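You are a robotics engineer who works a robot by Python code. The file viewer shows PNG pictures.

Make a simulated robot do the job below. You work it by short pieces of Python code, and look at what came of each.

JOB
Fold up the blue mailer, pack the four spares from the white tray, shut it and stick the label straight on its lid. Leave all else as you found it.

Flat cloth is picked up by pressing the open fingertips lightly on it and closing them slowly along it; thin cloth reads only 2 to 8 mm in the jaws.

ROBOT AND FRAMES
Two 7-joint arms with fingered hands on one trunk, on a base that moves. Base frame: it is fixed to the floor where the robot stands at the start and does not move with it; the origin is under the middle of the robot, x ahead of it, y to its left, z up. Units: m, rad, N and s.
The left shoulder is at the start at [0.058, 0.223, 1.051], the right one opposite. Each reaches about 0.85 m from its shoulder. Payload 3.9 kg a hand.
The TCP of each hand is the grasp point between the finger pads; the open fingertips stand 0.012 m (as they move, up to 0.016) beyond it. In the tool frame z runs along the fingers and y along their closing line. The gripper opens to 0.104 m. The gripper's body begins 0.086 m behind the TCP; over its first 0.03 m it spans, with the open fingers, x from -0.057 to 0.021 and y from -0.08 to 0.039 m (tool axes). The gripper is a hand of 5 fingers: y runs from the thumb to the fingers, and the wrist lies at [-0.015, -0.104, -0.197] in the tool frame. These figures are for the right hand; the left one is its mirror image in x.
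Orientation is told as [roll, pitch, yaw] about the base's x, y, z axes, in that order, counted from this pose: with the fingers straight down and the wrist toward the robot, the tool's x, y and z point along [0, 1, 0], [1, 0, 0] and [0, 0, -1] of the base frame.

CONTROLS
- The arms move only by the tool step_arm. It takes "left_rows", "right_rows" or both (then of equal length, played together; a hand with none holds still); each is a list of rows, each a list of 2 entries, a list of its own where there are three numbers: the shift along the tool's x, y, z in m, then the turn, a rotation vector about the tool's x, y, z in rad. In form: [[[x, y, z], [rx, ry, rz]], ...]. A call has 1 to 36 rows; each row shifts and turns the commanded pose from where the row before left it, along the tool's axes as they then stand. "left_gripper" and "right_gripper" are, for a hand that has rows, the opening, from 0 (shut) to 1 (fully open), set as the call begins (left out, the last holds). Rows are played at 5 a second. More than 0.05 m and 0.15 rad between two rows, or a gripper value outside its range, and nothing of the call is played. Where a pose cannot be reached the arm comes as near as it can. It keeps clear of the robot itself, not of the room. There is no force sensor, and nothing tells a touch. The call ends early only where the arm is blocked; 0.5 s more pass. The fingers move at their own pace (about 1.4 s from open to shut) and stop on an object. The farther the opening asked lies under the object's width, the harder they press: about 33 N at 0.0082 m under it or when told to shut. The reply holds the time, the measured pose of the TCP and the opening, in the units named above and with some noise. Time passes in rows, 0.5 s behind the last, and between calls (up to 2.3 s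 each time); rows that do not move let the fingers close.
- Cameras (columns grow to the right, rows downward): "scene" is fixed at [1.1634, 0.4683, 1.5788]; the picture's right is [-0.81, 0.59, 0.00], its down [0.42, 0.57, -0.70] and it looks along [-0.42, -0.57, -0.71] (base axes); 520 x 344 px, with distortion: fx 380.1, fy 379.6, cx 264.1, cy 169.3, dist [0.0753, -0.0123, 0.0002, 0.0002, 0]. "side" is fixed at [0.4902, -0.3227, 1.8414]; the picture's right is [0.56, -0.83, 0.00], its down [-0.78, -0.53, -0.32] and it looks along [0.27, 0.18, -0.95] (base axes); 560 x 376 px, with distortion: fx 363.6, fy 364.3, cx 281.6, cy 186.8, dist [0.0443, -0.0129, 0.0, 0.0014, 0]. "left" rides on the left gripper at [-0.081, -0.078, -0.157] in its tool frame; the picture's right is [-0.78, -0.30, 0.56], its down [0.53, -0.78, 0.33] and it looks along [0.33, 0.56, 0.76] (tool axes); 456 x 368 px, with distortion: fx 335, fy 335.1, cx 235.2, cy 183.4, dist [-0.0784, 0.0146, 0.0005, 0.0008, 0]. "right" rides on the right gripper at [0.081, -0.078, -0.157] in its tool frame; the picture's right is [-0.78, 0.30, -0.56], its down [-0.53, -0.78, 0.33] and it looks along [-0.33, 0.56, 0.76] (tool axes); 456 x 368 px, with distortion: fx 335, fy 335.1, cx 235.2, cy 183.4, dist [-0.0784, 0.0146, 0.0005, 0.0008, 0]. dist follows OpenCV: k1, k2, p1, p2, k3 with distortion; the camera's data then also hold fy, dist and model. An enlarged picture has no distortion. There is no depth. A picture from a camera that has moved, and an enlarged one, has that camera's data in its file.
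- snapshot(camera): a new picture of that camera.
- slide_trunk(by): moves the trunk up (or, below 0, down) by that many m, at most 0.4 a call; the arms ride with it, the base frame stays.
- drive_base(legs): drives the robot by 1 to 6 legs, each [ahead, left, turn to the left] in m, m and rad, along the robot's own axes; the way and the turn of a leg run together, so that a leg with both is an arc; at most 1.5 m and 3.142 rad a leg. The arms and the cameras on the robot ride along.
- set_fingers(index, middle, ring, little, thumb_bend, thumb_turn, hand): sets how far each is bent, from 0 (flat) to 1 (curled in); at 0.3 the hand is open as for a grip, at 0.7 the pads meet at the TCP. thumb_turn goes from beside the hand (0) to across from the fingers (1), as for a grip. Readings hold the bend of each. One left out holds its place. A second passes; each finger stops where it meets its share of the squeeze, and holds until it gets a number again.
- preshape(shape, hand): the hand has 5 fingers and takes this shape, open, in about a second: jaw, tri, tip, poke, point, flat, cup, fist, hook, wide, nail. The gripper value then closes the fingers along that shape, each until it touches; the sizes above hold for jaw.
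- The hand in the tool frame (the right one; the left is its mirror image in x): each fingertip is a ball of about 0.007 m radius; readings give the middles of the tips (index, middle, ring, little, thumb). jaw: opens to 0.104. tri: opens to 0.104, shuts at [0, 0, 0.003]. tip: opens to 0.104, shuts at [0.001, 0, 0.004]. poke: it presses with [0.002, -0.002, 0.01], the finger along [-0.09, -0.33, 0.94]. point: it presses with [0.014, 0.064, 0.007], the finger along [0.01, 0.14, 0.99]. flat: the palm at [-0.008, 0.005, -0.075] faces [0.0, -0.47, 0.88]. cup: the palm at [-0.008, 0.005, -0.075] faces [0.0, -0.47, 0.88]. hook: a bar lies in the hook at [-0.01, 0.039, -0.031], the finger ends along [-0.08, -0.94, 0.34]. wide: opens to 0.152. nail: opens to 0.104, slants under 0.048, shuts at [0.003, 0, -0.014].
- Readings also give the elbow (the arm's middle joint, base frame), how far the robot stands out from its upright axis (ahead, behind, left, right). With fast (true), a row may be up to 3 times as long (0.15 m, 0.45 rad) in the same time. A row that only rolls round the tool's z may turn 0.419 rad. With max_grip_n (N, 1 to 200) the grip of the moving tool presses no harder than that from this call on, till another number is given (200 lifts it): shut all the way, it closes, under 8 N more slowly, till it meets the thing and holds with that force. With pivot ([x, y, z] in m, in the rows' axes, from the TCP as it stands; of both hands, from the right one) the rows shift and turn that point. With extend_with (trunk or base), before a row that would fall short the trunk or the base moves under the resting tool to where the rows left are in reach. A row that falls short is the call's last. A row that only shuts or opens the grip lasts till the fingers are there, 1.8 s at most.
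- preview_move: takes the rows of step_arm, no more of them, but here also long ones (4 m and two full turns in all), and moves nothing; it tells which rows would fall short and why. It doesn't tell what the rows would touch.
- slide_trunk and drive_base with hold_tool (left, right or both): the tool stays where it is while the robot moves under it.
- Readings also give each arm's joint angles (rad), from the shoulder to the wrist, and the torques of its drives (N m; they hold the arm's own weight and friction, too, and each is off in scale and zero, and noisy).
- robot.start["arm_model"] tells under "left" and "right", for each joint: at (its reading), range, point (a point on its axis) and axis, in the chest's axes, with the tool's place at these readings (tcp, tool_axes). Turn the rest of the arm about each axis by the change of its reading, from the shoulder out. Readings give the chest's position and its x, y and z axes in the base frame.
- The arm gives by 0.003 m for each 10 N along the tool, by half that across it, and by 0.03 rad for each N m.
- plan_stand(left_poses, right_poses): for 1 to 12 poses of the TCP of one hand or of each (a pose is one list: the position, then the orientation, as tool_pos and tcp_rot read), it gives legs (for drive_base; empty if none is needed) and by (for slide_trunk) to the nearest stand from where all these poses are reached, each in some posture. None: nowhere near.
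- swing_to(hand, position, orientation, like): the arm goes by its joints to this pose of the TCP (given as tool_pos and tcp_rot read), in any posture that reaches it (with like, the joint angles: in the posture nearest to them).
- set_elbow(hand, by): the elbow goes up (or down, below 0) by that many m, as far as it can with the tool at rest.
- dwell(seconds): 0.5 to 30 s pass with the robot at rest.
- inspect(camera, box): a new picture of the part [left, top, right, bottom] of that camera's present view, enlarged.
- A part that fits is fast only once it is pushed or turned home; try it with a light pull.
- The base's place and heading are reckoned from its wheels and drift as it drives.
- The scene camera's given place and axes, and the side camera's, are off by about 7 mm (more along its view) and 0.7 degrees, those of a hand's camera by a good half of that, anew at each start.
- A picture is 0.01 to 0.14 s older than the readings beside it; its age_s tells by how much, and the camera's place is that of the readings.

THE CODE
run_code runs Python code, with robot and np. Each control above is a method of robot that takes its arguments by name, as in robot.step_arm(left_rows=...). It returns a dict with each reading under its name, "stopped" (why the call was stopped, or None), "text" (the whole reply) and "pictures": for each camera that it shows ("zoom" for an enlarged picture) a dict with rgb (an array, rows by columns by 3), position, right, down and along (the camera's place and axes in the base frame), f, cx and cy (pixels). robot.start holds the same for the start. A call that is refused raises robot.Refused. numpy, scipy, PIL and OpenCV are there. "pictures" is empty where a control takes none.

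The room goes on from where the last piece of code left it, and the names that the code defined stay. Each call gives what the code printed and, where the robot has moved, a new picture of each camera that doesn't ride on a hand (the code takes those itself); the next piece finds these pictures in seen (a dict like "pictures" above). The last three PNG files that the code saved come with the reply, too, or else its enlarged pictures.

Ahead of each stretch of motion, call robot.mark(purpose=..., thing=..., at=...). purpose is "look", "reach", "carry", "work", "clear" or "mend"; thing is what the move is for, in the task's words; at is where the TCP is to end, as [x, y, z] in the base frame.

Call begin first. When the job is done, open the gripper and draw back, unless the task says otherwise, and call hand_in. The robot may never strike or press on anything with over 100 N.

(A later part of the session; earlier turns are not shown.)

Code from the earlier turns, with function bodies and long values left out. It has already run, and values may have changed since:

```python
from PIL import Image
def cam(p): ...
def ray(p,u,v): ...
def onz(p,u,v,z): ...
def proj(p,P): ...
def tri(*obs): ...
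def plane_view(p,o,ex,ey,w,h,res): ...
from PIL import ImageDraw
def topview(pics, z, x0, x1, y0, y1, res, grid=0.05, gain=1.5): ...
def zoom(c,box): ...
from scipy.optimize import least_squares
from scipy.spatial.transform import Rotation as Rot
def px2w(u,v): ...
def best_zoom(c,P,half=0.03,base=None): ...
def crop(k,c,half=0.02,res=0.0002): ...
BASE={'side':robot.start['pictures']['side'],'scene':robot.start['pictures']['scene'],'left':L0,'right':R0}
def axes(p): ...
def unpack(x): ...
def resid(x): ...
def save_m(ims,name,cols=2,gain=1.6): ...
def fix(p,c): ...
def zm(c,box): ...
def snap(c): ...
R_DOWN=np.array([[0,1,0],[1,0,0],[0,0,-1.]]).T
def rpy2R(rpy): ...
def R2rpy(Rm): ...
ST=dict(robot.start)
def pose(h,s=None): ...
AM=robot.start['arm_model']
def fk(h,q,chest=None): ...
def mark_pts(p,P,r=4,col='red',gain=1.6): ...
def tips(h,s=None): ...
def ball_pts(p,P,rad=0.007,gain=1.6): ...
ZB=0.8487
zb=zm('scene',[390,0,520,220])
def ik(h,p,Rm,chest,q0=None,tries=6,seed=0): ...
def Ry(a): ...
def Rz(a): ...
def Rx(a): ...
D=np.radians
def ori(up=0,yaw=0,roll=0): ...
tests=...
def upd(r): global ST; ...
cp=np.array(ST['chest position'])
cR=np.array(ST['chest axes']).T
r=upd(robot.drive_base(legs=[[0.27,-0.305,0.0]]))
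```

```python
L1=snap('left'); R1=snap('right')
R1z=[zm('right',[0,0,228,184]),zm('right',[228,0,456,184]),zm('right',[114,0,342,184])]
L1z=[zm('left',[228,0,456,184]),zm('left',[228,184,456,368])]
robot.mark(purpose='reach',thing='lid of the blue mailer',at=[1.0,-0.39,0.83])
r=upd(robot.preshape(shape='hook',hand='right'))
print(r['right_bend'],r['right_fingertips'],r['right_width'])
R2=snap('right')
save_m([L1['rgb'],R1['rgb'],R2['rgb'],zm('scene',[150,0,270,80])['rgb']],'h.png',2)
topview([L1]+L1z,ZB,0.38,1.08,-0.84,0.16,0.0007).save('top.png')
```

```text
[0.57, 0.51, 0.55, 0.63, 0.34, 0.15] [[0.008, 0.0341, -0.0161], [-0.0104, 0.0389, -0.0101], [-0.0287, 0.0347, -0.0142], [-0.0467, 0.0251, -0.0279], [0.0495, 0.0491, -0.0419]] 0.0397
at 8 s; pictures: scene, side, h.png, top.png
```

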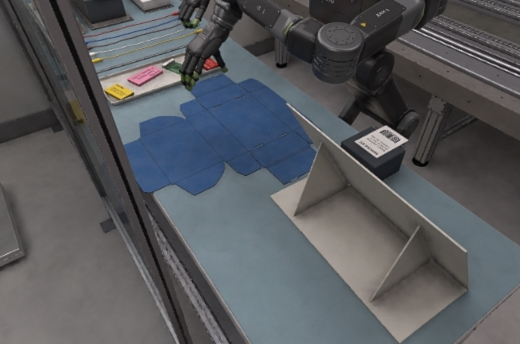

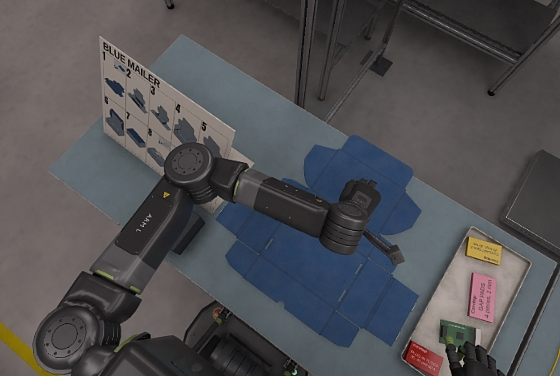

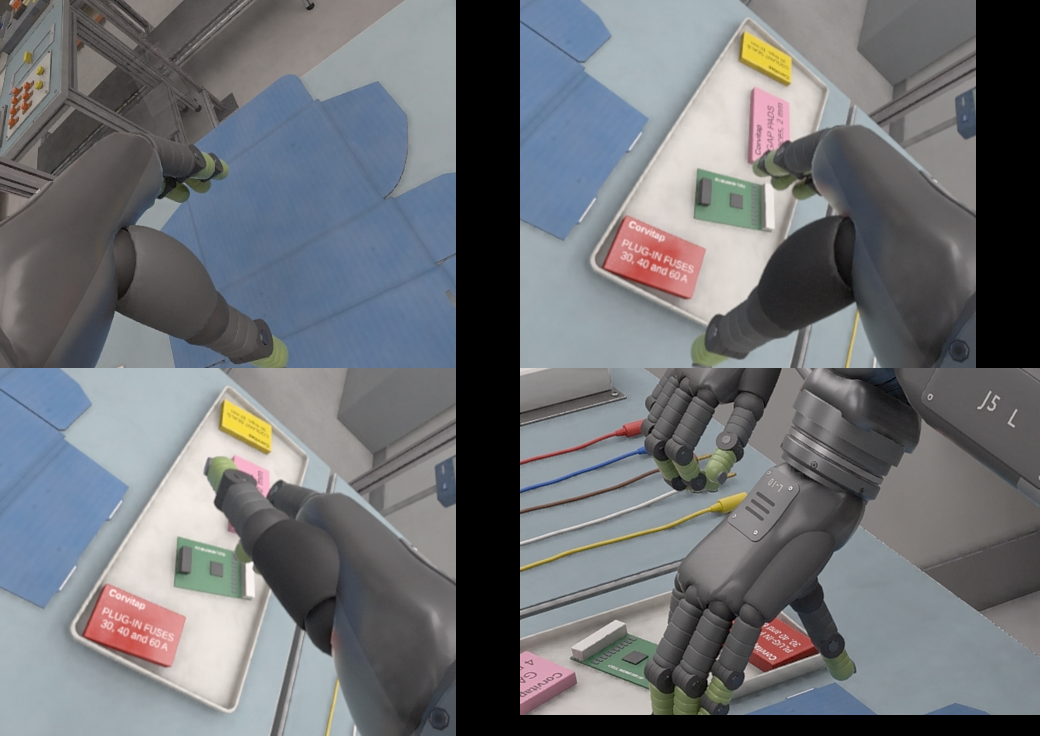

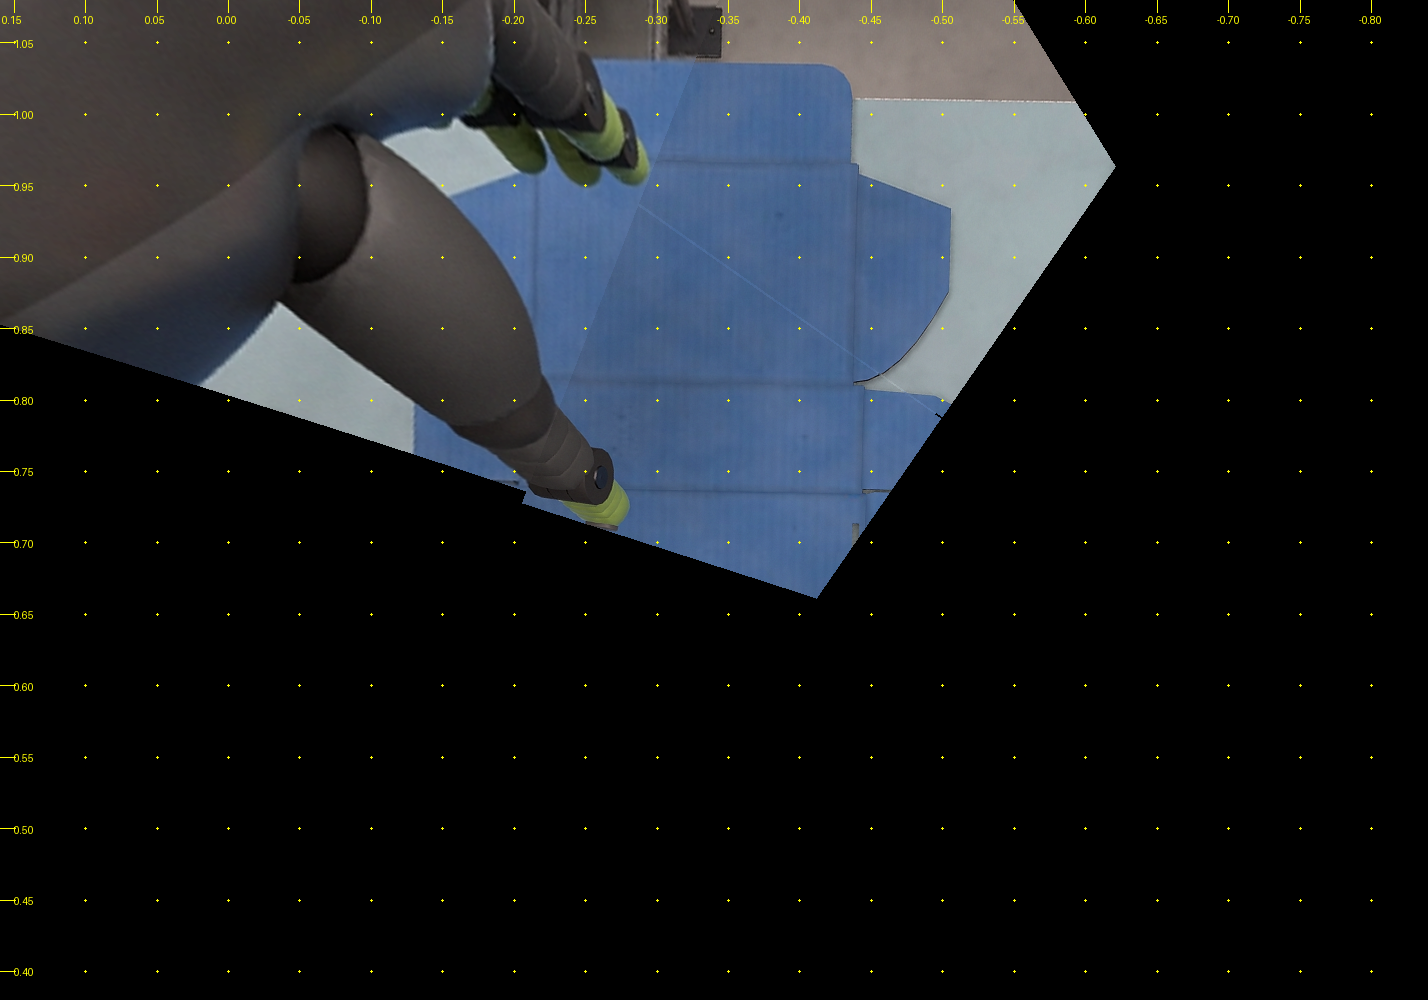

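```python
from scipy.interpolate import PchipInterpolator, CubicSpline
from scipy.spatial.transform import RotationSpline, Slerp
CMD={}
def sync(*hs):
    for h in hs or('left','right'): CMD[h]=pose(h)
sync()
def dense(start,wps,n=400):
    P=np.array([start[0]]+[w[0] for w in wps],float); Rs=[start[1]]+[w[1] for w in wps]
    rv=[np.zeros(3)]; 
    ang=[Rot.from_matrix(Rs[i+1]@Rs[i].T).magnitude() for i in range(len(wps))]
    seg=np.maximum(np.linalg.norm(np.diff(P,axis=0),axis=1),np.array(ang)*0.3)+1e-5
    s=np.r_[0,np.cumsum(seg)]; t=np.linspace(0,s[-1],n)
    pos=PchipInterpolator(s,P)(t) if len(P)>2 else P[0]+(P[1]-P[0])*(t/s[-1])[:,None]
    return pos,Slerp(s,Rot.from_matrix(np.array(Rs)))(t)
def plan(h,wps,v=0.035,w=0.12,n=None,start=None,ease=True):
    pos,rot=dense(start or CMD[h],wps)
    c=np.r_[0,np.cumsum(np.maximum(np.linalg.norm(np.diff(pos,axis=0),axis=1)/v,(rot[1:]*rot[:-1].inv()).magnitude()/w)+1e-9)]
    need=int(np.ceil(c[-1]+(1.5 if ease and c[-1]>2 else 0)-1e-3)); N=max(n or 0,need,1)
    sp=np.ones(N)
    if ease and N>=4: sp[0]=sp[-1]=0.45; sp[1]=sp[-2]=0.85
    tt=np.interp(np.cumsum(sp)/sp.sum()*c[-1],c,np.arange(len(c)))
    sl=Slerp(np.arange(len(c)),rot)
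    return [(np.array([np.interp(t,np.arange(len(c)),pos[:,k]) for k in range(3)]),sl(min(t,len(c)-1)).as_matrix()) for t in tt]
def to_rows(start,poses):
    p,Rm=start; rows=[]
    for q,Q in poses:
        rows.append([(Rm.T@(q-p)).tolist(),Rot.from_matrix(Rm.T@Q).as_rotvec().tolist()]); p,Rm=q,Q
    return rows
def report(hs=('left','right')):
    for h in hs:
        p,Rm=pose(h); e=p-CMD[h][0]; er=Rot.from_matrix(Rm@CMD[h][1].T).as_rotvec()
        print(h,'tcp',p.round(4),'err mm',(e*1000).round(1),'rot err',er.round(3),'w',ST[h+'_width'],'q',np.round(ST[h+'_joint angles'],2),'elbow',np.round(ST[h+'_elbow'],2))
def play(left=None,right=None,lg=None,rg=None,quiet=False,**kw):
    seqs={h:list(s) for h,s in(('left',left),('right',right)) if s is not None}
    N=max(len(s) for s in seqs.values())
    for h in seqs: seqs[h]+= [seqs[h][-1] if seqs[h] else CMD[h]]*(N-len(seqs[h]))
    for i in range(0,N,36):
        a={h+'_rows':to_rows(CMD[h],s[i:i+36]) for h,s in seqs.items()}
        if i==0:
            if lg is not None: a['left_gripper']=lg
            if rg is not None: a['right_gripper']=rg
        r=upd(robot.step_arm(**a,**kw))
        if r.get('stopped'):
            print(r['text']); sync(*seqs); return r
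        for h,s in seqs.items(): CMD[h]=s[i:i+36][-1]
    if not quiet: report(seqs)
    return r
def go(left=None,right=None,v=0.035,w=0.12,n=None,**kw):
    W={h:x for h,x in(('left',left),('right',right)) if x is not None}
    N=max([len(plan(h,x,v,w)) for h,x in W.items()]+[n or 0])
    return play(**{h:plan(h,x,v,w,N) for h,x in W.items()},**kw)
def prev(left=None,right=None,v=0.045,w=0.14):
    W={h:x for h,x in(('left',left),('right',right)) if x is not None}
    N=max(len(plan(h,x,v,w)) for h,x in W.items())
    S={h:plan(h,x,v,w,N) for h,x in W.items()}
    if N>36:
        idx=np.unique(np.round(np.linspace(0,N-1,36)).astype(int)); S={h:[s[i] for i in idx] for h,s in S.items()}
    r=robot.preview_move(**{h+'_rows':to_rows(CMD[h],s) for h,s in S.items()}); print(r['text']); return r
def at(pt,tool_pt,Rm): return (np.array(pt,float)-Rm@np.array(tool_pt,float),Rm)
BOX=dict(c=np.array([0.6585,-0.3215,ZB]),yaw=-0.018)
def B(u,v,z=0.0): return BOX['c']+Rz(BOX['yaw'])@np.array([u,v,z])
def bo(up=0,yaw=0,roll=0): return Rz(BOX['yaw'])@ori(up,yaw,roll)
HK=np.array([-0.010,0.0345,-0.015])
wl=[(B(-0.045,0.055,0.04),bo(0,-20))]
Rh=bo(20,3)
wr=[at(B(0.25,-0.17,0.10),HK,bo(15,3)),at(B(0.388,-0.065,0.035),HK,Rh),at(B(0.389,-0.065,-0.002),HK,Rh),at(B(0.366,-0.065,-0.018),HK,Rh)]
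print([w_[0].round(3) for w_ in wr])
_=prev(wl,wr)
```

```text
[array([ 0.876, -0.487,  0.925]), array([ 1.018, -0.384,  0.858]), array([ 1.019, -0.384,  0.821]), array([ 0.996, -0.384,  0.805])]
every row is in reach
left fingertips at the last pose, as now bent (base frame): [[0.666, -0.292, 0.886], [0.673, -0.277, 0.885], [0.68, -0.261, 0.889], [0.683, -0.246, 0.908], [0.559, -0.245, 0.887]]
right fingertips at the last pose, as now bent (base frame): [[1.022, -0.375, 0.834], [1.03, -0.392, 0.83], [1.024, -0.412, 0.832], [1.011, -0.43, 0.842], [1.026, -0.332, 0.864]]
at 8 s; pictures: scene, side
```

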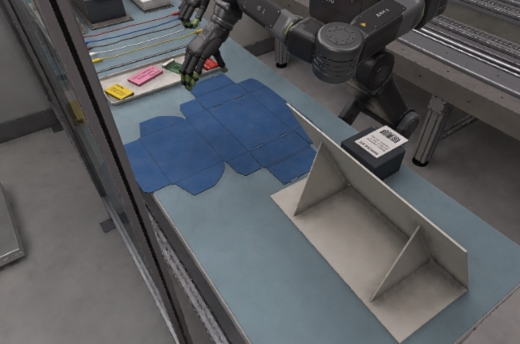

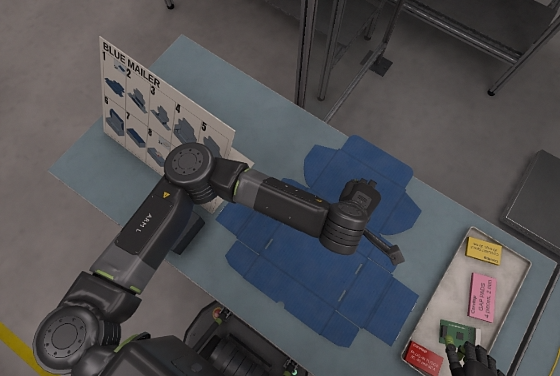

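```python
r=upd(robot.set_fingers(hand='right',little=0.3,thumb_bend=0.0,thumb_turn=0.0))
print(r['right_bend'],r['right_fingertips'])
robot.mark(purpose='reach',thing='blue mailer: floor panel and lid',at=wr[1][0].tolist())
r=go(wl,wr[:2],lg=0.35)
print(r['left_bend'],r['left_fingertips']); print(tips('left').round(4)); print(tips('right').round(4))
L2=snap('left'); R2=snap('right')
save_m([L2['rgb'],R2['rgb']],'h.png',2)
topview([L2,R2],ZB,0.38,1.08,-0.84,0.16,0.0007).save('top.png')
```

```text
[0.59, 0.53, 0.58, 0.48, 0.0, 0.02] [[0.0077, 0.0332, -0.0151], [-0.0108, 0.0371, -0.0098], [-0.0278, 0.0311, -0.0149], [-0.045, 0.0388, -0.0139], [0.107, -0.0463, -0.0903]]
left tcp [ 0.6152 -0.2669  0.8892] err mm [ 0.7 -1.2  0.5] rot err [-0.004  0.004  0.002] w 0.0365 q [ 1.16  0.62 -1.61  2.29  0.49 -1.43  1.36] elbow [0.54 0.09 1.09]
right tcp [ 1.017  -0.3835  0.8598] err mm [-0.7  0.9  2. ] rot err [-0.004 -0.001 -0.002] w 0.1315 q [ 1.09 -0.02 -0.87  0.53  0.12 -0.57  0.74] elbow [ 0.57 -0.51  1.06]
[0.56, 0.56, 0.56, 0.56, 0.55, 1.0] [[-0.0063, 0.025, 0.0043], [0.0099, 0.0248, 0.0044], [0.0266, 0.0264, 0.0003], [0.0423, 0.028, -0.0118], [-0.0005, -0.0268, 0.0027]]
[[ 0.6363 -0.2817  0.8849]
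 [ 0.6419 -0.2665  0.8847]
 [ 0.6494 -0.2515  0.8887]
 [ 0.6565 -0.2373  0.9007]
 [ 0.59   -0.2578  0.8866]]
[[ 1.0427 -0.3749  0.8853]
 [ 1.0488 -0.3932  0.8818]
 [ 1.042  -0.4104  0.8846]
 [ 1.0633 -0.429   0.8941]
 [ 0.9391 -0.2787  0.9283]]
at 15 s; pictures: scene, side, h.png, top.png
```

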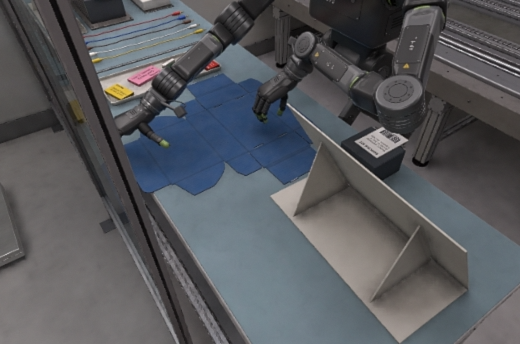

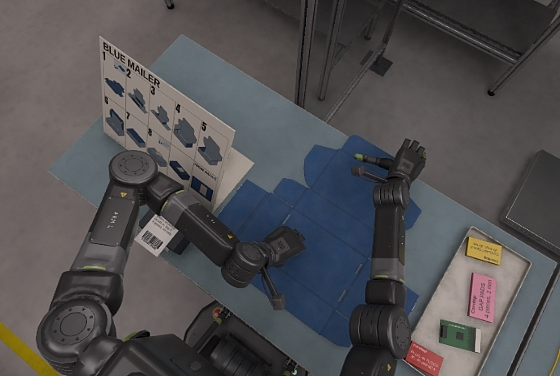

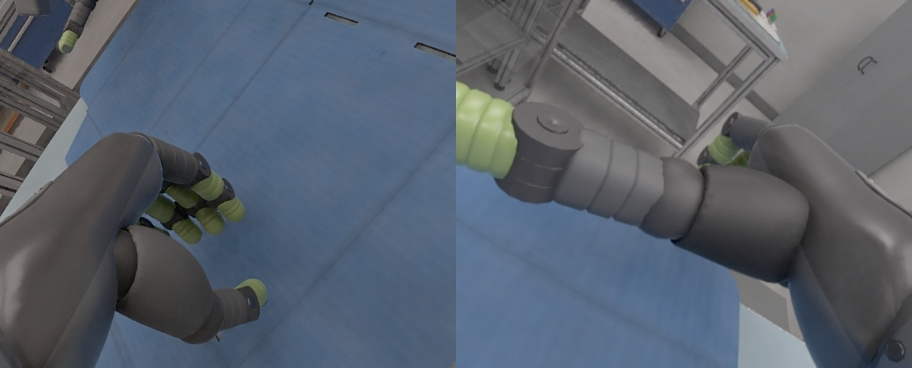

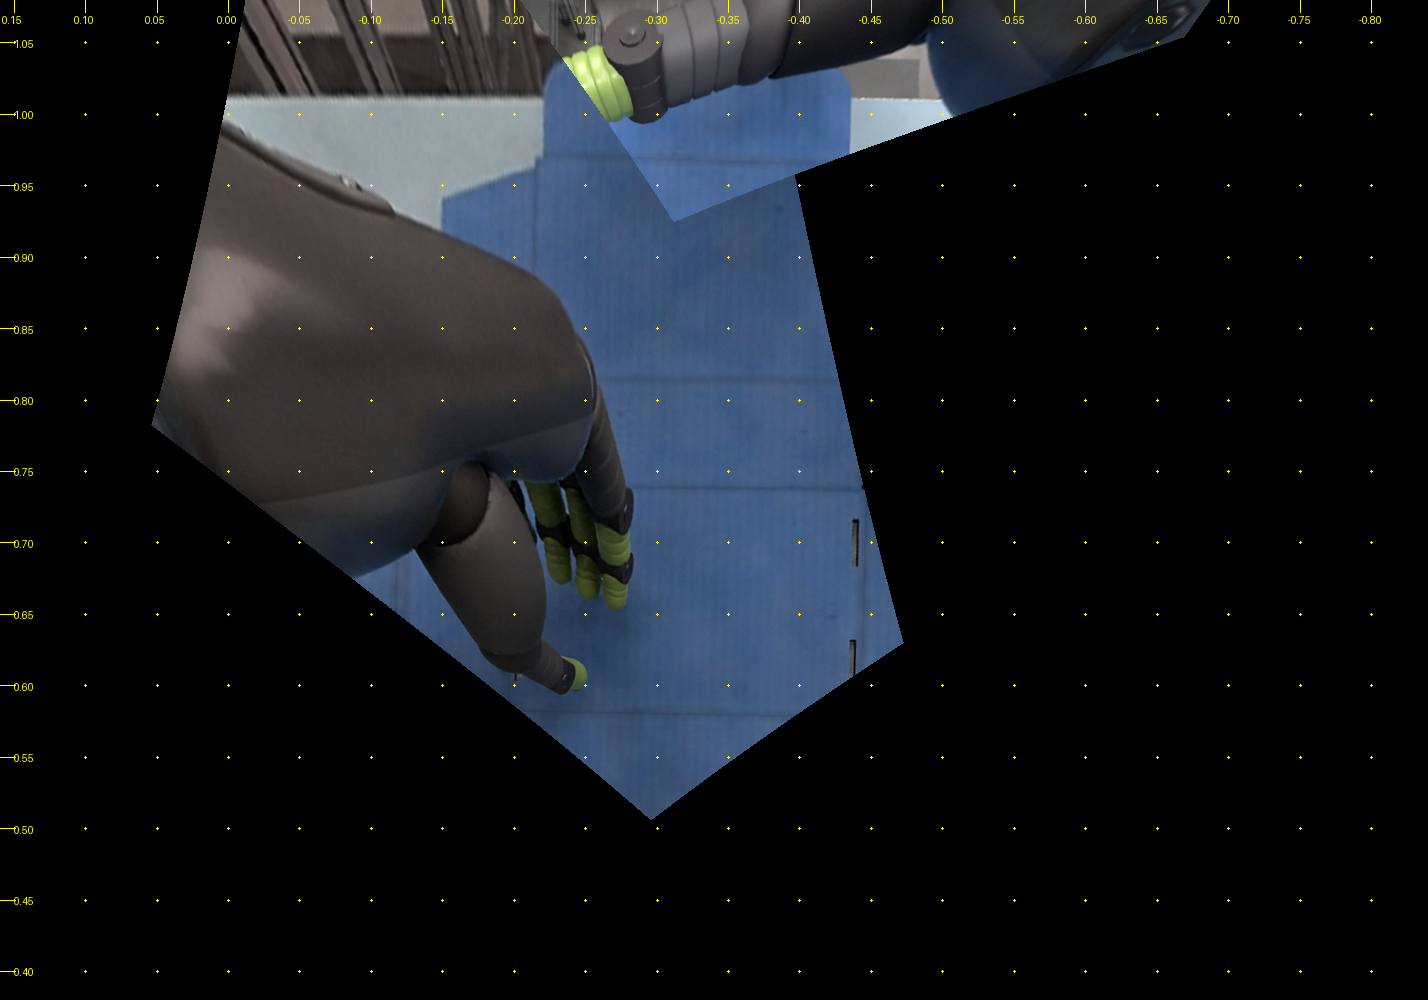

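```python
def jac_force(h,tq0,s=None):
    s=s or ST
    p,Rm,pts,axs=fk(h,s[h+'_joint angles']); J=np.cross(axs,p-pts)
    dt=np.array(s[h+'_joint torques'])-np.array(tq0)
    return -np.linalg.lstsq(J,dt,rcond=None)[0]
robot.mark(purpose='reach',thing='floor panel of the blue mailer',at=B(-0.045,0.055,0.008).tolist())
p0,R0_=CMD['left']
for dz in(-0.024,-0.028,-0.031,-0.034):
    r=go(left=[(p0+[0,0,dz],R0_)],v=0.012)
    t=tips('left'); print(dz,t[:,2].round(4),r['left_fingertips'][1],r['left_fingertips'][4],r['left_joint torques'])
    if pose('left')[0][2]-CMD['left'][0][2]>0.002: break
```

```text
left tcp [ 0.6139 -0.2662  0.8657] err mm [-0.6 -0.5  1. ] rot err [-0.004  0.004  0.002] w 0.0365 q [ 1.13  0.62 -1.66  2.26  0.42 -1.38  1.38] elbow [0.53 0.09 1.08]
-0.024 [0.8614 0.8612 0.8652 0.8772 0.8631] [0.0099, 0.0248, 0.0044] [-0.0005, -0.0268, 0.0027] [12.1, 1.19, 7.21, 1.83, -0.94, 0.31, -0.2]
left tcp [ 0.6135 -0.2671  0.8654] err mm [-1.  -1.4  4.7] rot err [-0.009 -0.005  0.004] w 0.0364 q [ 1.12  0.62 -1.66  2.26  0.41 -1.38  1.38] elbow [0.53 0.09 1.08]
-0.028 [0.8612 0.8611 0.8651 0.8771 0.8625] [0.0099, 0.0248, 0.0044] [-0.0005, -0.0268, 0.0027] [9.33, 0.18, 5.82, 1.9, 0.0, 0.49, -0.2]
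at 16 s; pictures: scene, side
```

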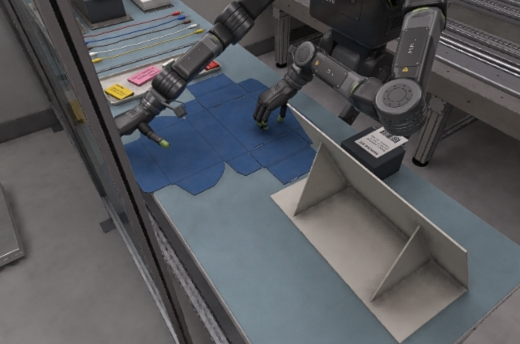

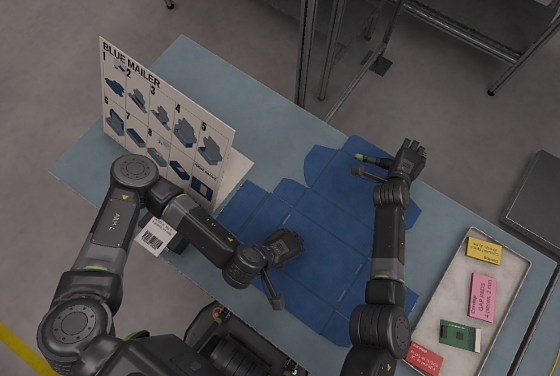

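```python
BOX['c'][2]=0.8495
HB=np.array([-0.010,0.029,-0.0125])   # ball centres of the hooked fingers
def arcpt(th,rad,off,v,uh=0.0795):
    t=D(th); return B(uh+rad*np.cos(t)+off*np.sin(t),v,-0.001+rad*np.sin(t)-off*np.cos(t))
w1=[at(B(0.3895,-0.065,0.004),HB,bo(22,3)),at(B(0.386,-0.065,-0.010),HB,bo(21,2)),at(B(0.370,-0.065,-0.021),HB,bo(18,0))]
w2=[at(B(0.369,-0.065,0.0),HB,bo(16,0)),at(arcpt(8,0.287,0.016,-0.065),HB,bo(12,0)),at(arcpt(18,0.284,0.012,-0.065),HB,bo(10,0))]
print([w_[0].round(3) for w_ in w1+w2])
_=prev(right=w1+w2,v=0.01)
```

```text
[array([ 1.024, -0.384,  0.831]), array([ 1.021, -0.384,  0.817]), array([ 1.004, -0.383,  0.808]), array([ 1.002, -0.383,  0.829]), array([ 0.998, -0.383,  0.854]), array([ 0.984, -0.382,  0.908])]
every row is in reach
right fingertips at the last pose, as now bent (base frame): [[1.014, -0.374, 0.932], [1.019, -0.392, 0.927], [1.012, -0.41, 0.93], [1.034, -0.43, 0.937], [0.926, -0.273, 0.991]]
at 16 s; pictures: scene, side
```

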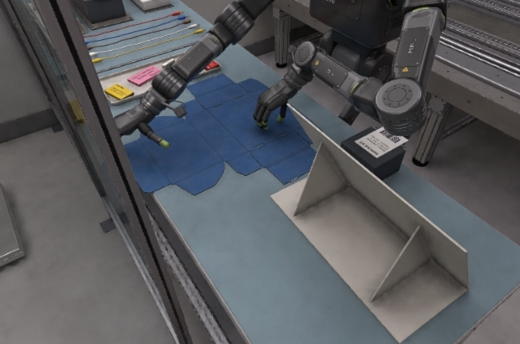

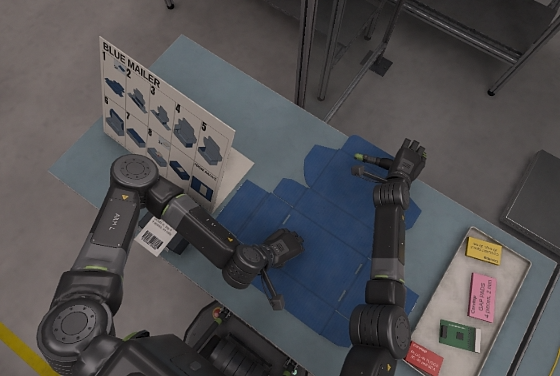

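```python
robot.mark(purpose='reach',thing='tuck of the lid',at=w1[-1][0].tolist())
w1[-1]=at(B(0.368,-0.065,-0.021),HB,bo(18,0)); w2[0]=at(B(0.368,-0.065,0.0),HB,bo(16,0))
r=go(right=w1,v=0.014)
Ra=snap('right'); Sa=zm('scene',[100,70,220,170])
if not r.get('stopped') and np.linalg.norm(pose('right')[0]-CMD['right'][0])<0.005:
    robot.mark(purpose='work',thing='fold up the back wall with the lid',at=w2[-1][0].tolist())
    r=go(right=w2,v=0.018)
report()
save_m([Ra['rgb'],Sa['rgb'],snap('right')['rgb'],zm('scene',[100,50,320,200])['rgb']],'h.png',2)
```

```text
right tcp [ 1.0207 -0.3831  0.8244] err mm [19.  -0.4 16.7] rot err [-0.003 -0.065  0.036] w 0.1315 q [ 1.16 -0.16 -0.97  0.13  0.04 -0.31  0.92] elbow [ 0.58 -0.47  1.08]
left tcp [ 0.6132 -0.2671  0.865 ] err mm [-1.3 -1.4  4.3] rot err [-0.005  0.002  0.002] w 0.0365 q [ 1.13  0.62 -1.66  2.26  0.42 -1.38  1.38] elbow [0.53 0.09 1.08]
right tcp [ 1.0207 -0.3831  0.8244] err mm [19.  -0.4 16.7] rot err [-0.003 -0.065  0.036] w 0.1315 q [ 1.16 -0.16 -0.97  0.13  0.04 -0.31  0.92] elbow [ 0.58 -0.47  1.08]
at 18 s; pictures: scene, side, h.png
```

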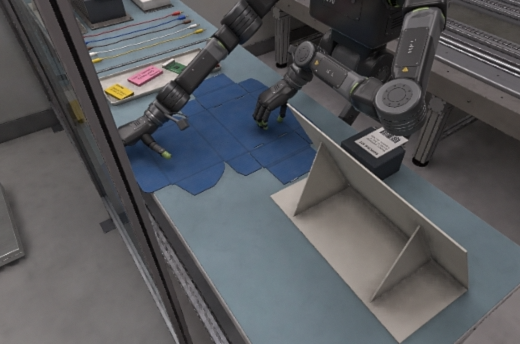

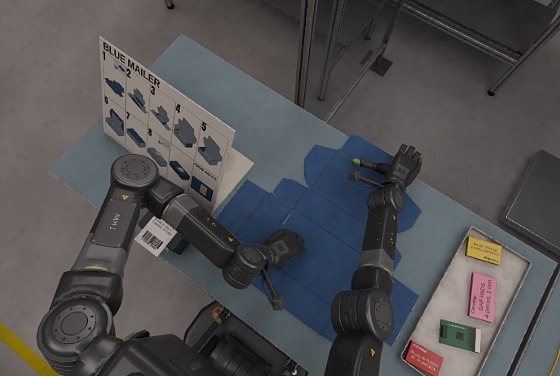

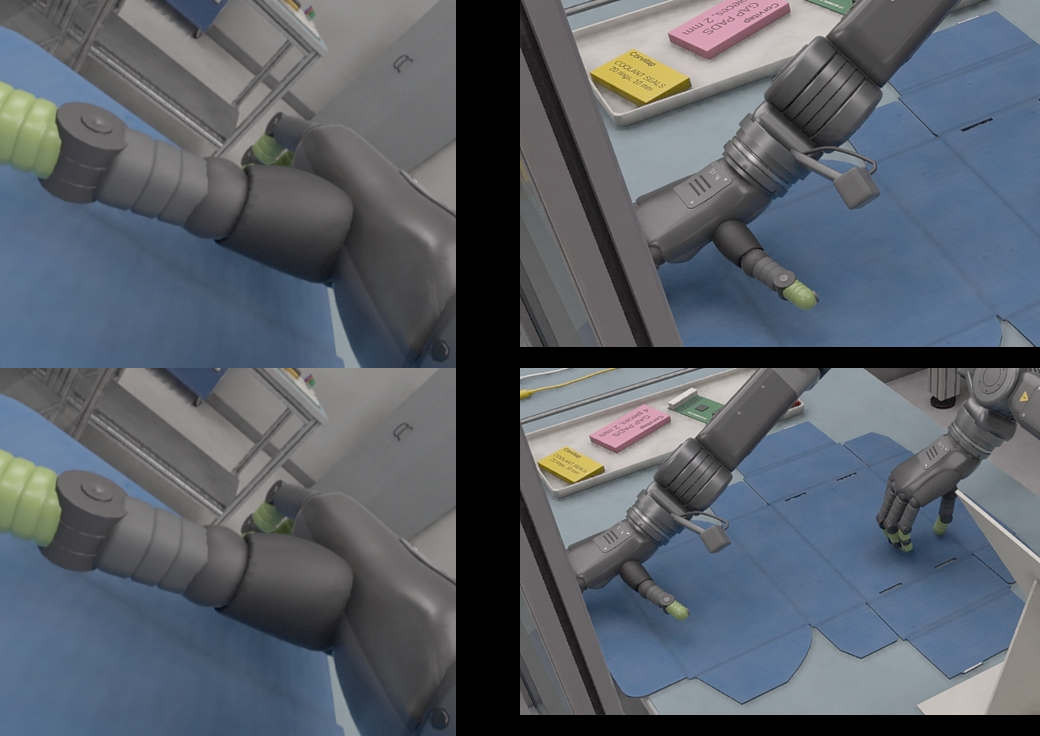

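```python
print(r['text']); print(tips('right').round(4))
a=zm('side',[370,125,464,188]); b=zm('right',[200,90,340,200]); c=zm('left',[0,0,140,110])
save_m([a['rgb'],b['rgb'],c['rgb'],snap('left')['rgb']],'h.png',2)
```

```text
time: 17.5
left_tool_pos: [0.6132, -0.2671, 0.865]
left_tcp_rot: [-0.005, 0.0, -0.365]
left_width: 0.0365
left_shape: jaw
left_bend: [0.56, 0.56, 0.56, 0.56, 0.56, 1.0]
left_fingertips: [[-0.0061, 0.0254, 0.0046], [0.0099, 0.0259, 0.0044], [0.0266, 0.0264, 0.0003], [0.0423, 0.028, -0.0118], [0.0013, -0.0263, 0.0031]]
left_joint angles: [1.127, 0.62, -1.66, 2.255, 0.421, -1.382, 1.379]
left_joint torques: [9.82, 1.93, 5.12, 1.14, -0.3, 0.25, -0.17]
left_elbow: [0.531, 0.0876, 1.0837]
right_tool_pos: [1.0207, -0.3831, 0.8244]
right_tcp_rot: [-0.003, -0.379, 0.019]
right_width: 0.1315
right_shape: fingers
right_bend: [0.59, 0.53, 0.58, 0.32, 0.0, 0.02]
right_fingertips: [[0.0077, 0.0332, -0.0151], [-0.0108, 0.0371, -0.0098], [-0.0278, 0.0311, -0.0149], [-0.0475, 0.0542, -0.0179], [0.107, -0.0463, -0.0903]]
right_joint angles: [1.157, -0.162, -0.967, 0.133, 0.045, -0.312, 0.916]
right_joint torques: [26.22, -1.51, 0.92, 6.94, -0.04, 0.41, 0.02]
right_elbow: [0.5755, -0.4665, 1.0827]
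right hand out of reach, approached as far as the arm can: row 5 (row 5: the arm is stretched; short by 0.011 m and 0.035 rad)
right joints allow a turn about the tool's z of: [0.0, 0.0]
trunk travel left (down, up): [-0.323, 0.069]
robot x, y, heading: [0.2683, -0.3071, -0.007]
stands out: [0.812, 0.353, 0.462, 0.285]
chest position: [0.2433, -0.3063, 1.2084]
chest axes: [[0.9997, -0.0106, -0.0197], [0.0106, 0.9999, -0.0007], [0.0197, 0.0005, 0.9998]]
[[ 1.0458 -0.3749  0.8507]
 [ 1.0517 -0.3933  0.8473]
 [ 1.0446 -0.4104  0.8498]
 [ 1.0653 -0.4297  0.8612]
 [ 0.9424 -0.2773  0.8909]]
at 18 s; pictures: h.png
```

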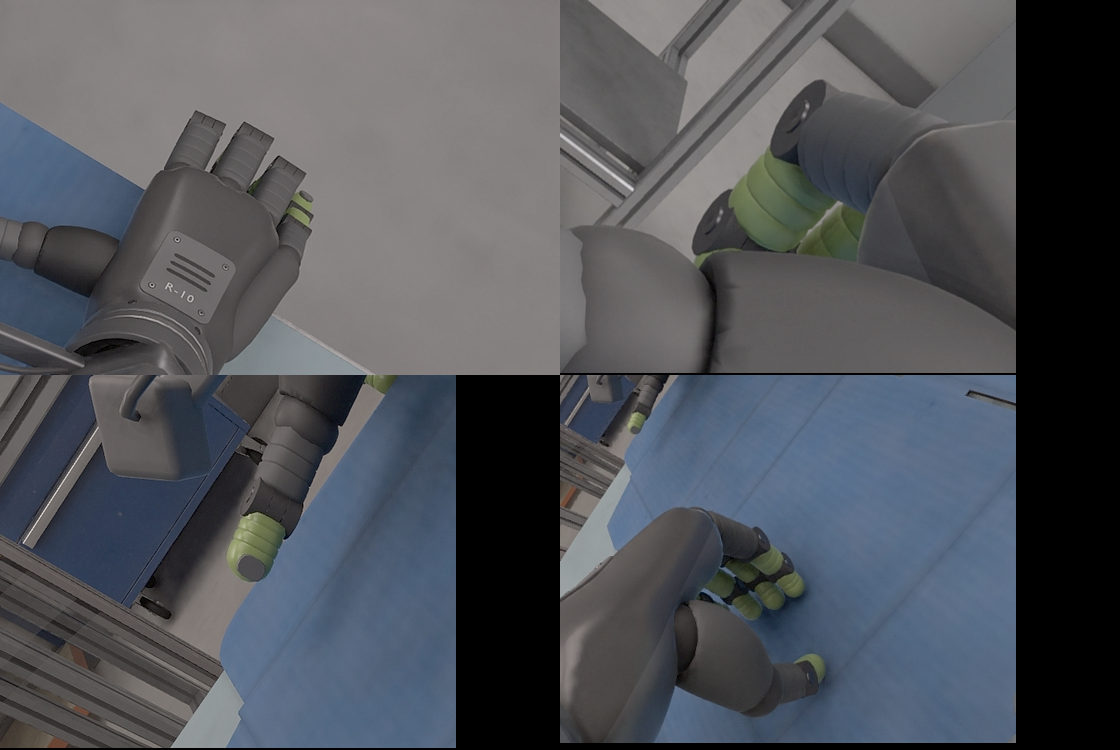

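```python
def play(left=None,right=None,lg=None,rg=None,quiet=False,**kw):
    seqs={h:list(s) for h,s in(('left',left),('right',right)) if s is not None}
    N=max(len(s) for s in seqs.values())
    for h in seqs: seqs[h]+= [seqs[h][-1] if seqs[h] else CMD[h]]*(N-len(seqs[h]))
    for i in range(0,N,36):
        a={h+'_rows':to_rows(CMD[h],s[i:i+36]) for h,s in seqs.items()}
        if i==0:
            if lg is not None: a['left_gripper']=lg
            if rg is not None: a['right_gripper']=rg
        r=upd(robot.step_arm(**a,**kw))
        extra=[l for l in r['text'].split('\n') if not any(l.startswith(k+':') for k in r.keys()) and 'joints allow' not in l]
        if extra: print('NOTE',extra)
        r['bad']=bool(r.get('stopped')) or any(('reach' in l or 'short' in l or 'block' in l) for l in extra)
        if r['bad']:
            sync(*seqs); report(seqs); return r
        for h,s in seqs.items(): CMD[h]=s[i:i+36][-1]
    if not quiet: report(seqs)
    return r
sync('right')
def sw(h,ps):
    _,_,pts,_=fk(h,ST[h+'_joint angles']); wl_=np.array([-0.015 if h=='right' else 0.015,-0.104,-0.197])
    return np.linalg.norm(ps[0]+ps[1]@wl_-pts[1])
print(sw('right',CMD['right']),[round(sw('right',w_),4) for w_ in w1+w2])
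robot.mark(purpose='reach',thing='tuck of the lid',at=w1[-1][0].tolist())
r=upd(robot.slide_trunk(by=-0.045,hold_tool='both')); report(); print(ST['chest position'],ST['left_joint torques'])
print(sw('right',CMD['right']),[round(sw('right',w_),4) for w_ in w1+w2])
print(tips('left').round(4))
```

```text
0.6325479627144975 [np.float64(0.6324), np.float64(0.6357), np.float64(0.6273), np.float64(0.6215), np.float64(0.6176), np.float64(0.5961)]
left tcp [ 0.6134 -0.2669  0.865 ] err mm [-1.1 -1.2  4.3] rot err [-0.004  0.003  0.003] w 0.0366 q [ 1.22  0.62 -1.58  2.35  0.54 -1.48  1.38] elbow [0.55 0.08 1.05]
right tcp [ 1.0196 -0.3848  0.8262] err mm [-1.1 -1.7  1.8] rot err [0. 0. 0.] w 0.1315 q [ 1.1   0.04 -0.96  0.68  0.1  -0.65  0.87] elbow [ 0.58 -0.53  1.01]
[0.2503, -0.3064, 1.1633] [9.53, 0.63, 5.41, 0.54, -0.22, 0.12, -0.25]
0.610047778774786 [np.float64(0.6103), np.float64(0.6129), np.float64(0.6043), np.float64(0.6003), np.float64(0.5989), np.float64(0.5814)]
[[ 0.6351 -0.2824  0.86  ]
 [ 0.6411 -0.2669  0.8605]
 [ 0.6475 -0.2514  0.8645]
 [ 0.6547 -0.2373  0.8766]
 [ 0.5893 -0.2572  0.8623]]
at 21 s; pictures: scene, side
```

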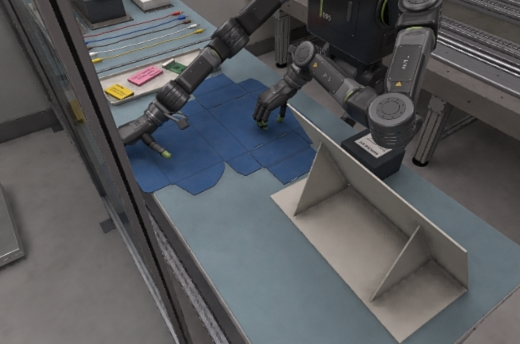

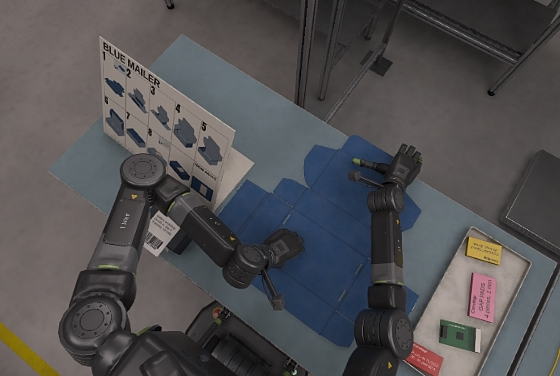

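```python
sync('right')
w1=[at(B(0.387,-0.065,-0.011),HB,bo(21,2)),at(B(0.368,-0.065,-0.021),HB,bo(18,0))]
r=go(right=w1,v=0.012)
Ra=snap('right')
if not r['bad'] and np.linalg.norm(pose('right')[0]-CMD['right'][0])<0.005:
    robot.mark(purpose='work',thing='fold up the back wall with the lid',at=w2[-1][0].tolist())
    r=go(right=w2,v=0.018)
report()
save_m([Ra['rgb'],snap('left')['rgb'],snap('right')['rgb'],zm('scene',[100,50,320,200])['rgb']],'h.png',2)
```

```text
right tcp [ 1.0011 -0.3829  0.8065] err mm [-0.6 -0.2 -1.2] rot err [-0.007  0.002  0.007] w 0.1315 q [ 1.07  0.05 -0.96  0.73  0.11 -0.73  0.86] elbow [ 0.57 -0.53  1.  ]
right tcp [ 0.9856 -0.3819  0.9066] err mm [ 1.2  0.5 -0.9] rot err [0.003 0.004 0.005] w 0.1314 q [ 1.19  0.09 -0.87  0.93  0.34 -1.1   0.68] elbow [ 0.59 -0.55  1.04]
left tcp [ 0.6146 -0.2663  0.8645] err mm [ 0.1 -0.6  3.8] rot err [-0.008 -0.003  0.002] w 0.0384 q [ 1.22  0.62 -1.58  2.35  0.53 -1.48  1.38] elbow [0.55 0.08 1.05]
right tcp [ 0.9856 -0.3819  0.9066] err mm [ 1.2  0.5 -0.9] rot err [0.003 0.004 0.005] w 0.1314 q [ 1.19  0.09 -0.87  0.93  0.34 -1.1   0.68] elbow [ 0.59 -0.55  1.04]
at 24 s; pictures: scene, side, h.png
```

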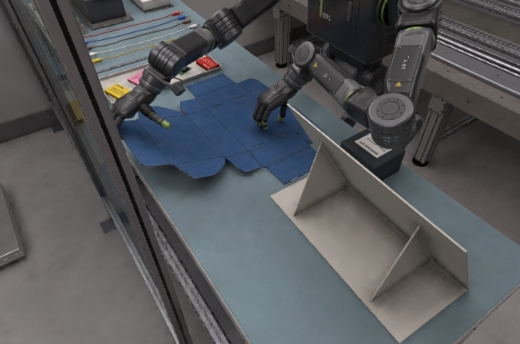

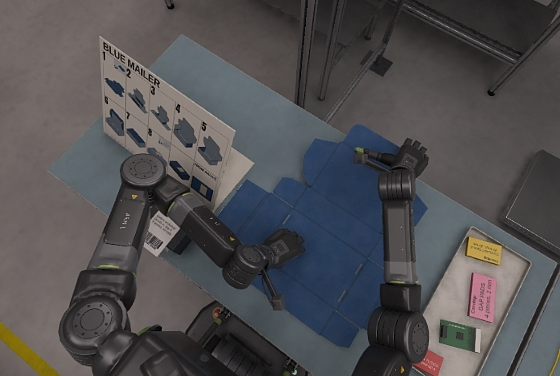

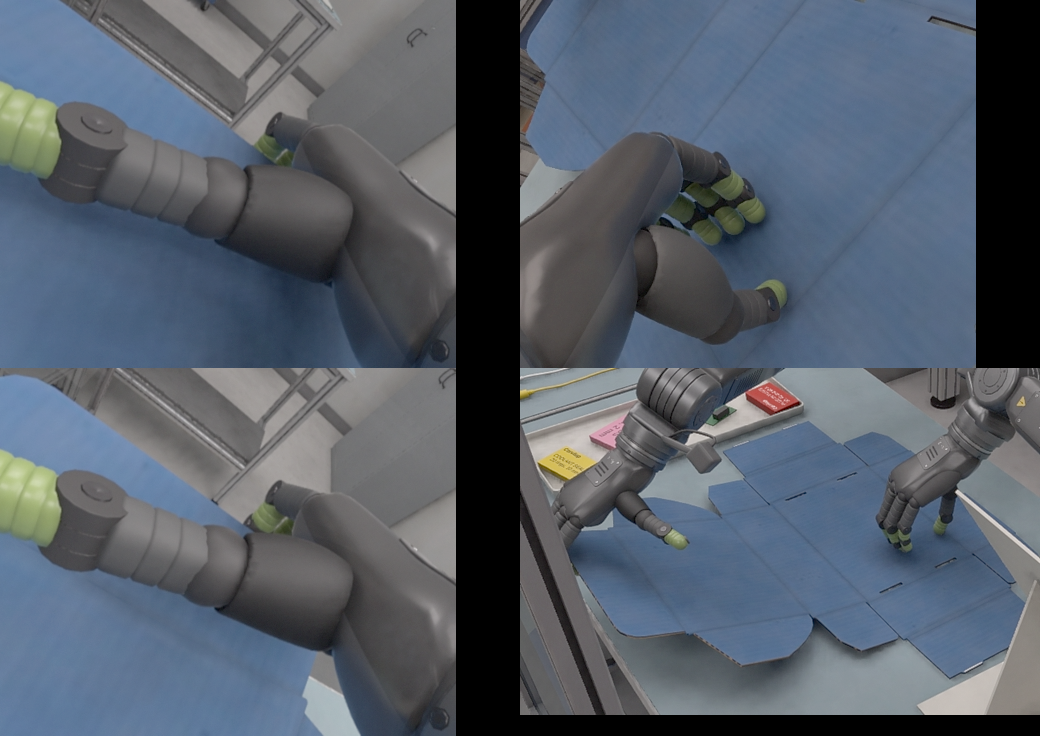

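```python
def mir(P): return [(u,-v) for u,v in P]
PAN={}
def addp(n,par,h,ax,poly): PAN[n]=dict(par=par,h=np.r_[h,0.],ax=np.r_[ax,0.],poly=np.array(poly,float))
addp('floor',None,(0,0),(1,0),[(-.079,.1235),(.079,.1235),(.079,-.1235),(-.079,-.1235)])
addp('front','floor',(-.079,0),(0,1),[(-.079,.1207),(-.1544,.1207),(-.1544,-.1207),(-.079,-.1207)])
addp('back','floor',(.079,0),(0,-1),[(.079,.1207),(.1555,.1207),(.1555,-.1207),(.079,-.1207)])
addp('lid','back',(.1555,0),(0,-1),[(.1555,.112),(.310,.112),(.310,-.112),(.1555,-.112)])
addp('tuck','lid',(.310,0),(0,-1),[(.310,.108),(.354,.108),(.371,.101),(.378,.084),(.378,-.084),(.371,-.101),(.354,-.108),(.310,-.108)])
for s,nm in((1,'L'),(-1,'R')):
    m=(lambda P:P) if s==1 else mir
    addp('fe'+nm,'front',(0,s*.1207),(s,0),m([(-.081,.1207),(-.081,.192),(-.085,.1955),(-.1365,.1955),(-.149,.170),(-.1525,.1207)]))
    addp('be'+nm,'back',(0,s*.1207),(s,0),m([(.081,.1207),(.081,.192),(.085,.1955),(.1365,.1955),(.149,.170),(.1525,.1207)]))
    addp('out'+nm,'floor',(0,s*.1235),(s,0),m([(-.080,.1235),(-.080,.199),(.080,.199),(.080,.1235)]))
    addp('br'+nm,'out'+nm,(0,s*.199),(s,0),m([(-.076,.199),(-.076,.206),(.076,.206),(.076,.199)]))
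    addp('in'+nm,'br'+nm,(0,s*.206),(s,0),m([(-.076,.206),(-.0735,.279),(-.057,.279),(-.055,.2825),(-.029,.2825),(-.027,.279),(.027,.279),(.029,.2825),(.055,.2825),(.057,.279),(.0735,.279),(.076,.206)]))
    addp('d'+nm,'lid',(0,s*.112),(s,0),m([(.158,.112),(.160,.124),(.172,.142),(.195,.161),(.222,.178),(.2795,.178),(.303,.112)]))
ANG={k:0.0 for k in PAN}
def ptf(n,A=None,box=None):
    A=A or ANG; box=box or BOX; p=PAN[n]
    if p['par'] is None: return Rz(box['yaw']),np.array(box['c'],float)
    Rp,tp=ptf(p['par'],A,box); Rm=Rot.from_rotvec(p['ax']*D(A[n])).as_matrix()
    return Rp@Rm, tp+Rp@(p['h']-Rm@p['h'])
def PP(n,u,v,w=0.0,A=None,box=None):
    Rm,t=ptf(n,A,box); return t+Rm@np.array([u,v,w])
def overlay(p,A=None,box=None,scale=1,gain=1.7,names=None,pts=None):
    I=Image.fromarray(np.clip(255*(p['rgb']/255.)**(1/gain),0,255).astype(np.uint8))
    if scale!=1: I=I.resize((int(I.width*scale),int(I.height*scale)),Image.BICUBIC)
    d=ImageDraw.Draw(I)
    for n in (names if names is not None else PAN):
        Rm,t=ptf(n,A,box); Q=t+np.c_[PAN[n]['poly'],np.zeros(len(PAN[n]['poly']))]@Rm.T
        for a_,b_ in zip(Q,np.roll(Q,-1,0)):
            X=a_+(b_-a_)*np.linspace(0,1,9)[:,None]; c=(X-p['position'])@axes(p).T
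            ok=(c[:,2]>0.03)&(np.hypot(c[:,0],c[:,1])<1.1*c[:,2]); uv=(proj(p,X)+.5)*scale-.5
            for i in range(8):
                if ok[i] and ok[i+1]: d.line([tuple(uv[i]),tuple(uv[i+1])],fill=(255,230,0),width=1)
    if pts is not None:
        for u,v in (proj(p,pts)+.5)*scale-.5: d.ellipse([u-3,v-3,u+3,v+3],outline='red')
    return np.array(I)
# fixed cameras, moved into the present odometry frame by OFF
OFF=np.array([-0.0027,-0.005,0.0008])
def zf(c,box):
    p=zm(c,box) if box is not None else snap(c)
    if c in('side','scene'): p['position']=p['position']+OFF
    return p
def around(c,P,half):
    b=dict(fix(BASE[c],c)); b['position']=b['position']+OFF; uv=proj(b,P)[0]; H_,W_=b['rgb'].shape[:2]
    w=min(W_-1,2*half*b['f']/((np.array(P)-b['position'])@b['along'])); w=max(w,W_/6); h=w*H_/W_
    u0=np.clip(uv[0]-w/2,0,W_-w-1); v0=np.clip(uv[1]-h/2,0,H_-h-1)
    return zf(c,[u0,v0,u0+w,v0+h])
ANG.update(back=17,lid=1,tuck=1)
a=around('scene',B(0.2,0,0.05),0.25); b=around('side',B(0.2,0,0.05),0.28)
save_m([overlay(a,scale=1.5),overlay(b,scale=1.5)],'h.png',2,1)
```

```text
at 24 s; pictures: h.png
```

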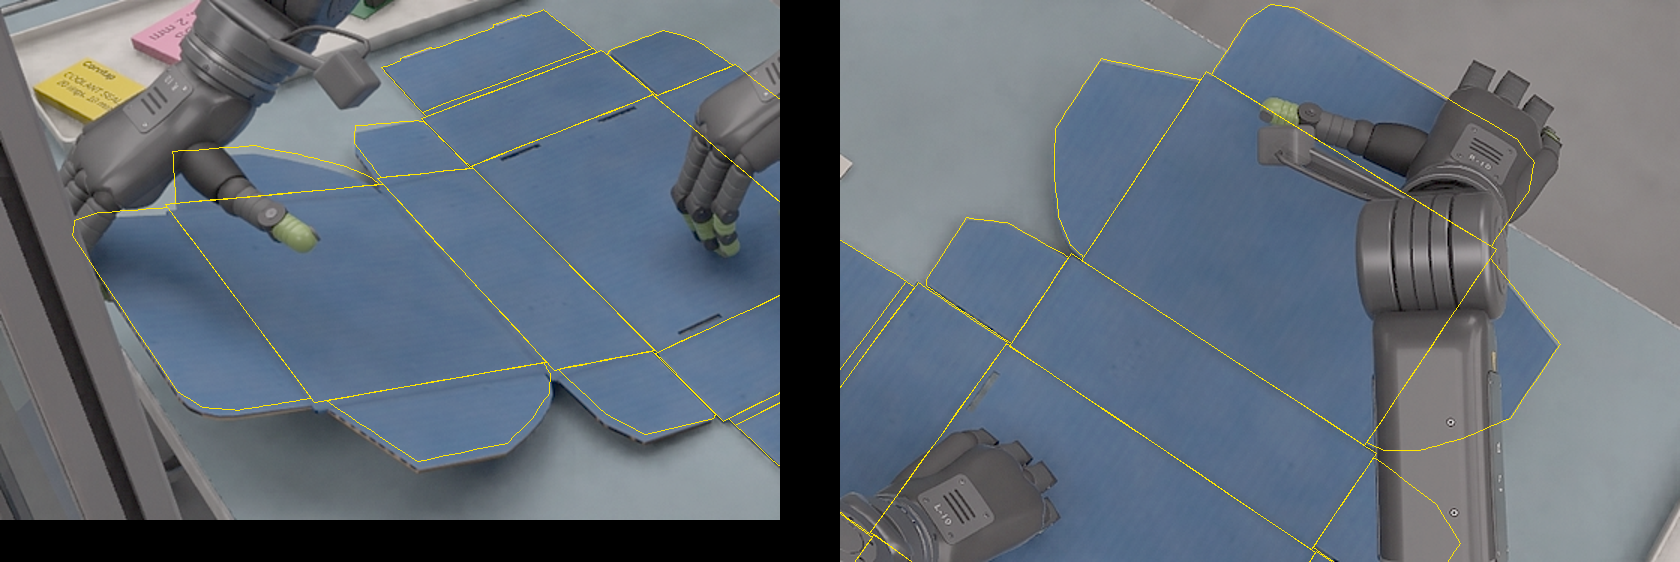

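```python
w3=[at(arcpt(th,rad,0.011,-0.065),HB,bo(up,0)) for th,rad,up in((30,0.280,10),(42,0.276,13),(54,0.273,17),(65,0.271,22))]
_=prev(right=w3)
robot.mark(purpose='work',thing='fold up the back wall with the lid',at=w3[-1][0].tolist())
r=go(right=w3,v=0.028)
ANG.update(back=58,lid=9,tuck=3)
a=around('scene',B(0.12,0,0.12),0.28); b=around('side',B(0.12,0,0.12),0.28)
save_m([overlay(a,scale=1.5),overlay(b,scale=1.5),overlay(snap('left'),scale=1.5),overlay(snap('right'),scale=1.5)],'h.png',2,1)
```

```text
every row is in reach
right fingertips at the last pose, as now bent (base frame): [[0.865, -0.372, 1.093], [0.871, -0.39, 1.089], [0.863, -0.408, 1.091], [0.884, -0.427, 1.104], [0.766, -0.271, 1.132]]
right tcp [ 0.8398 -0.3792  1.0668] err mm [ 0.5  0.6 -0.2] rot err [-0.001  0.005  0.005] w 0.1316 q [ 1.17  0.32 -0.85  1.86  0.28 -1.68  0.89] elbow [ 0.58 -0.62  1.04]
at 27 s; pictures: scene, side, h.png
```

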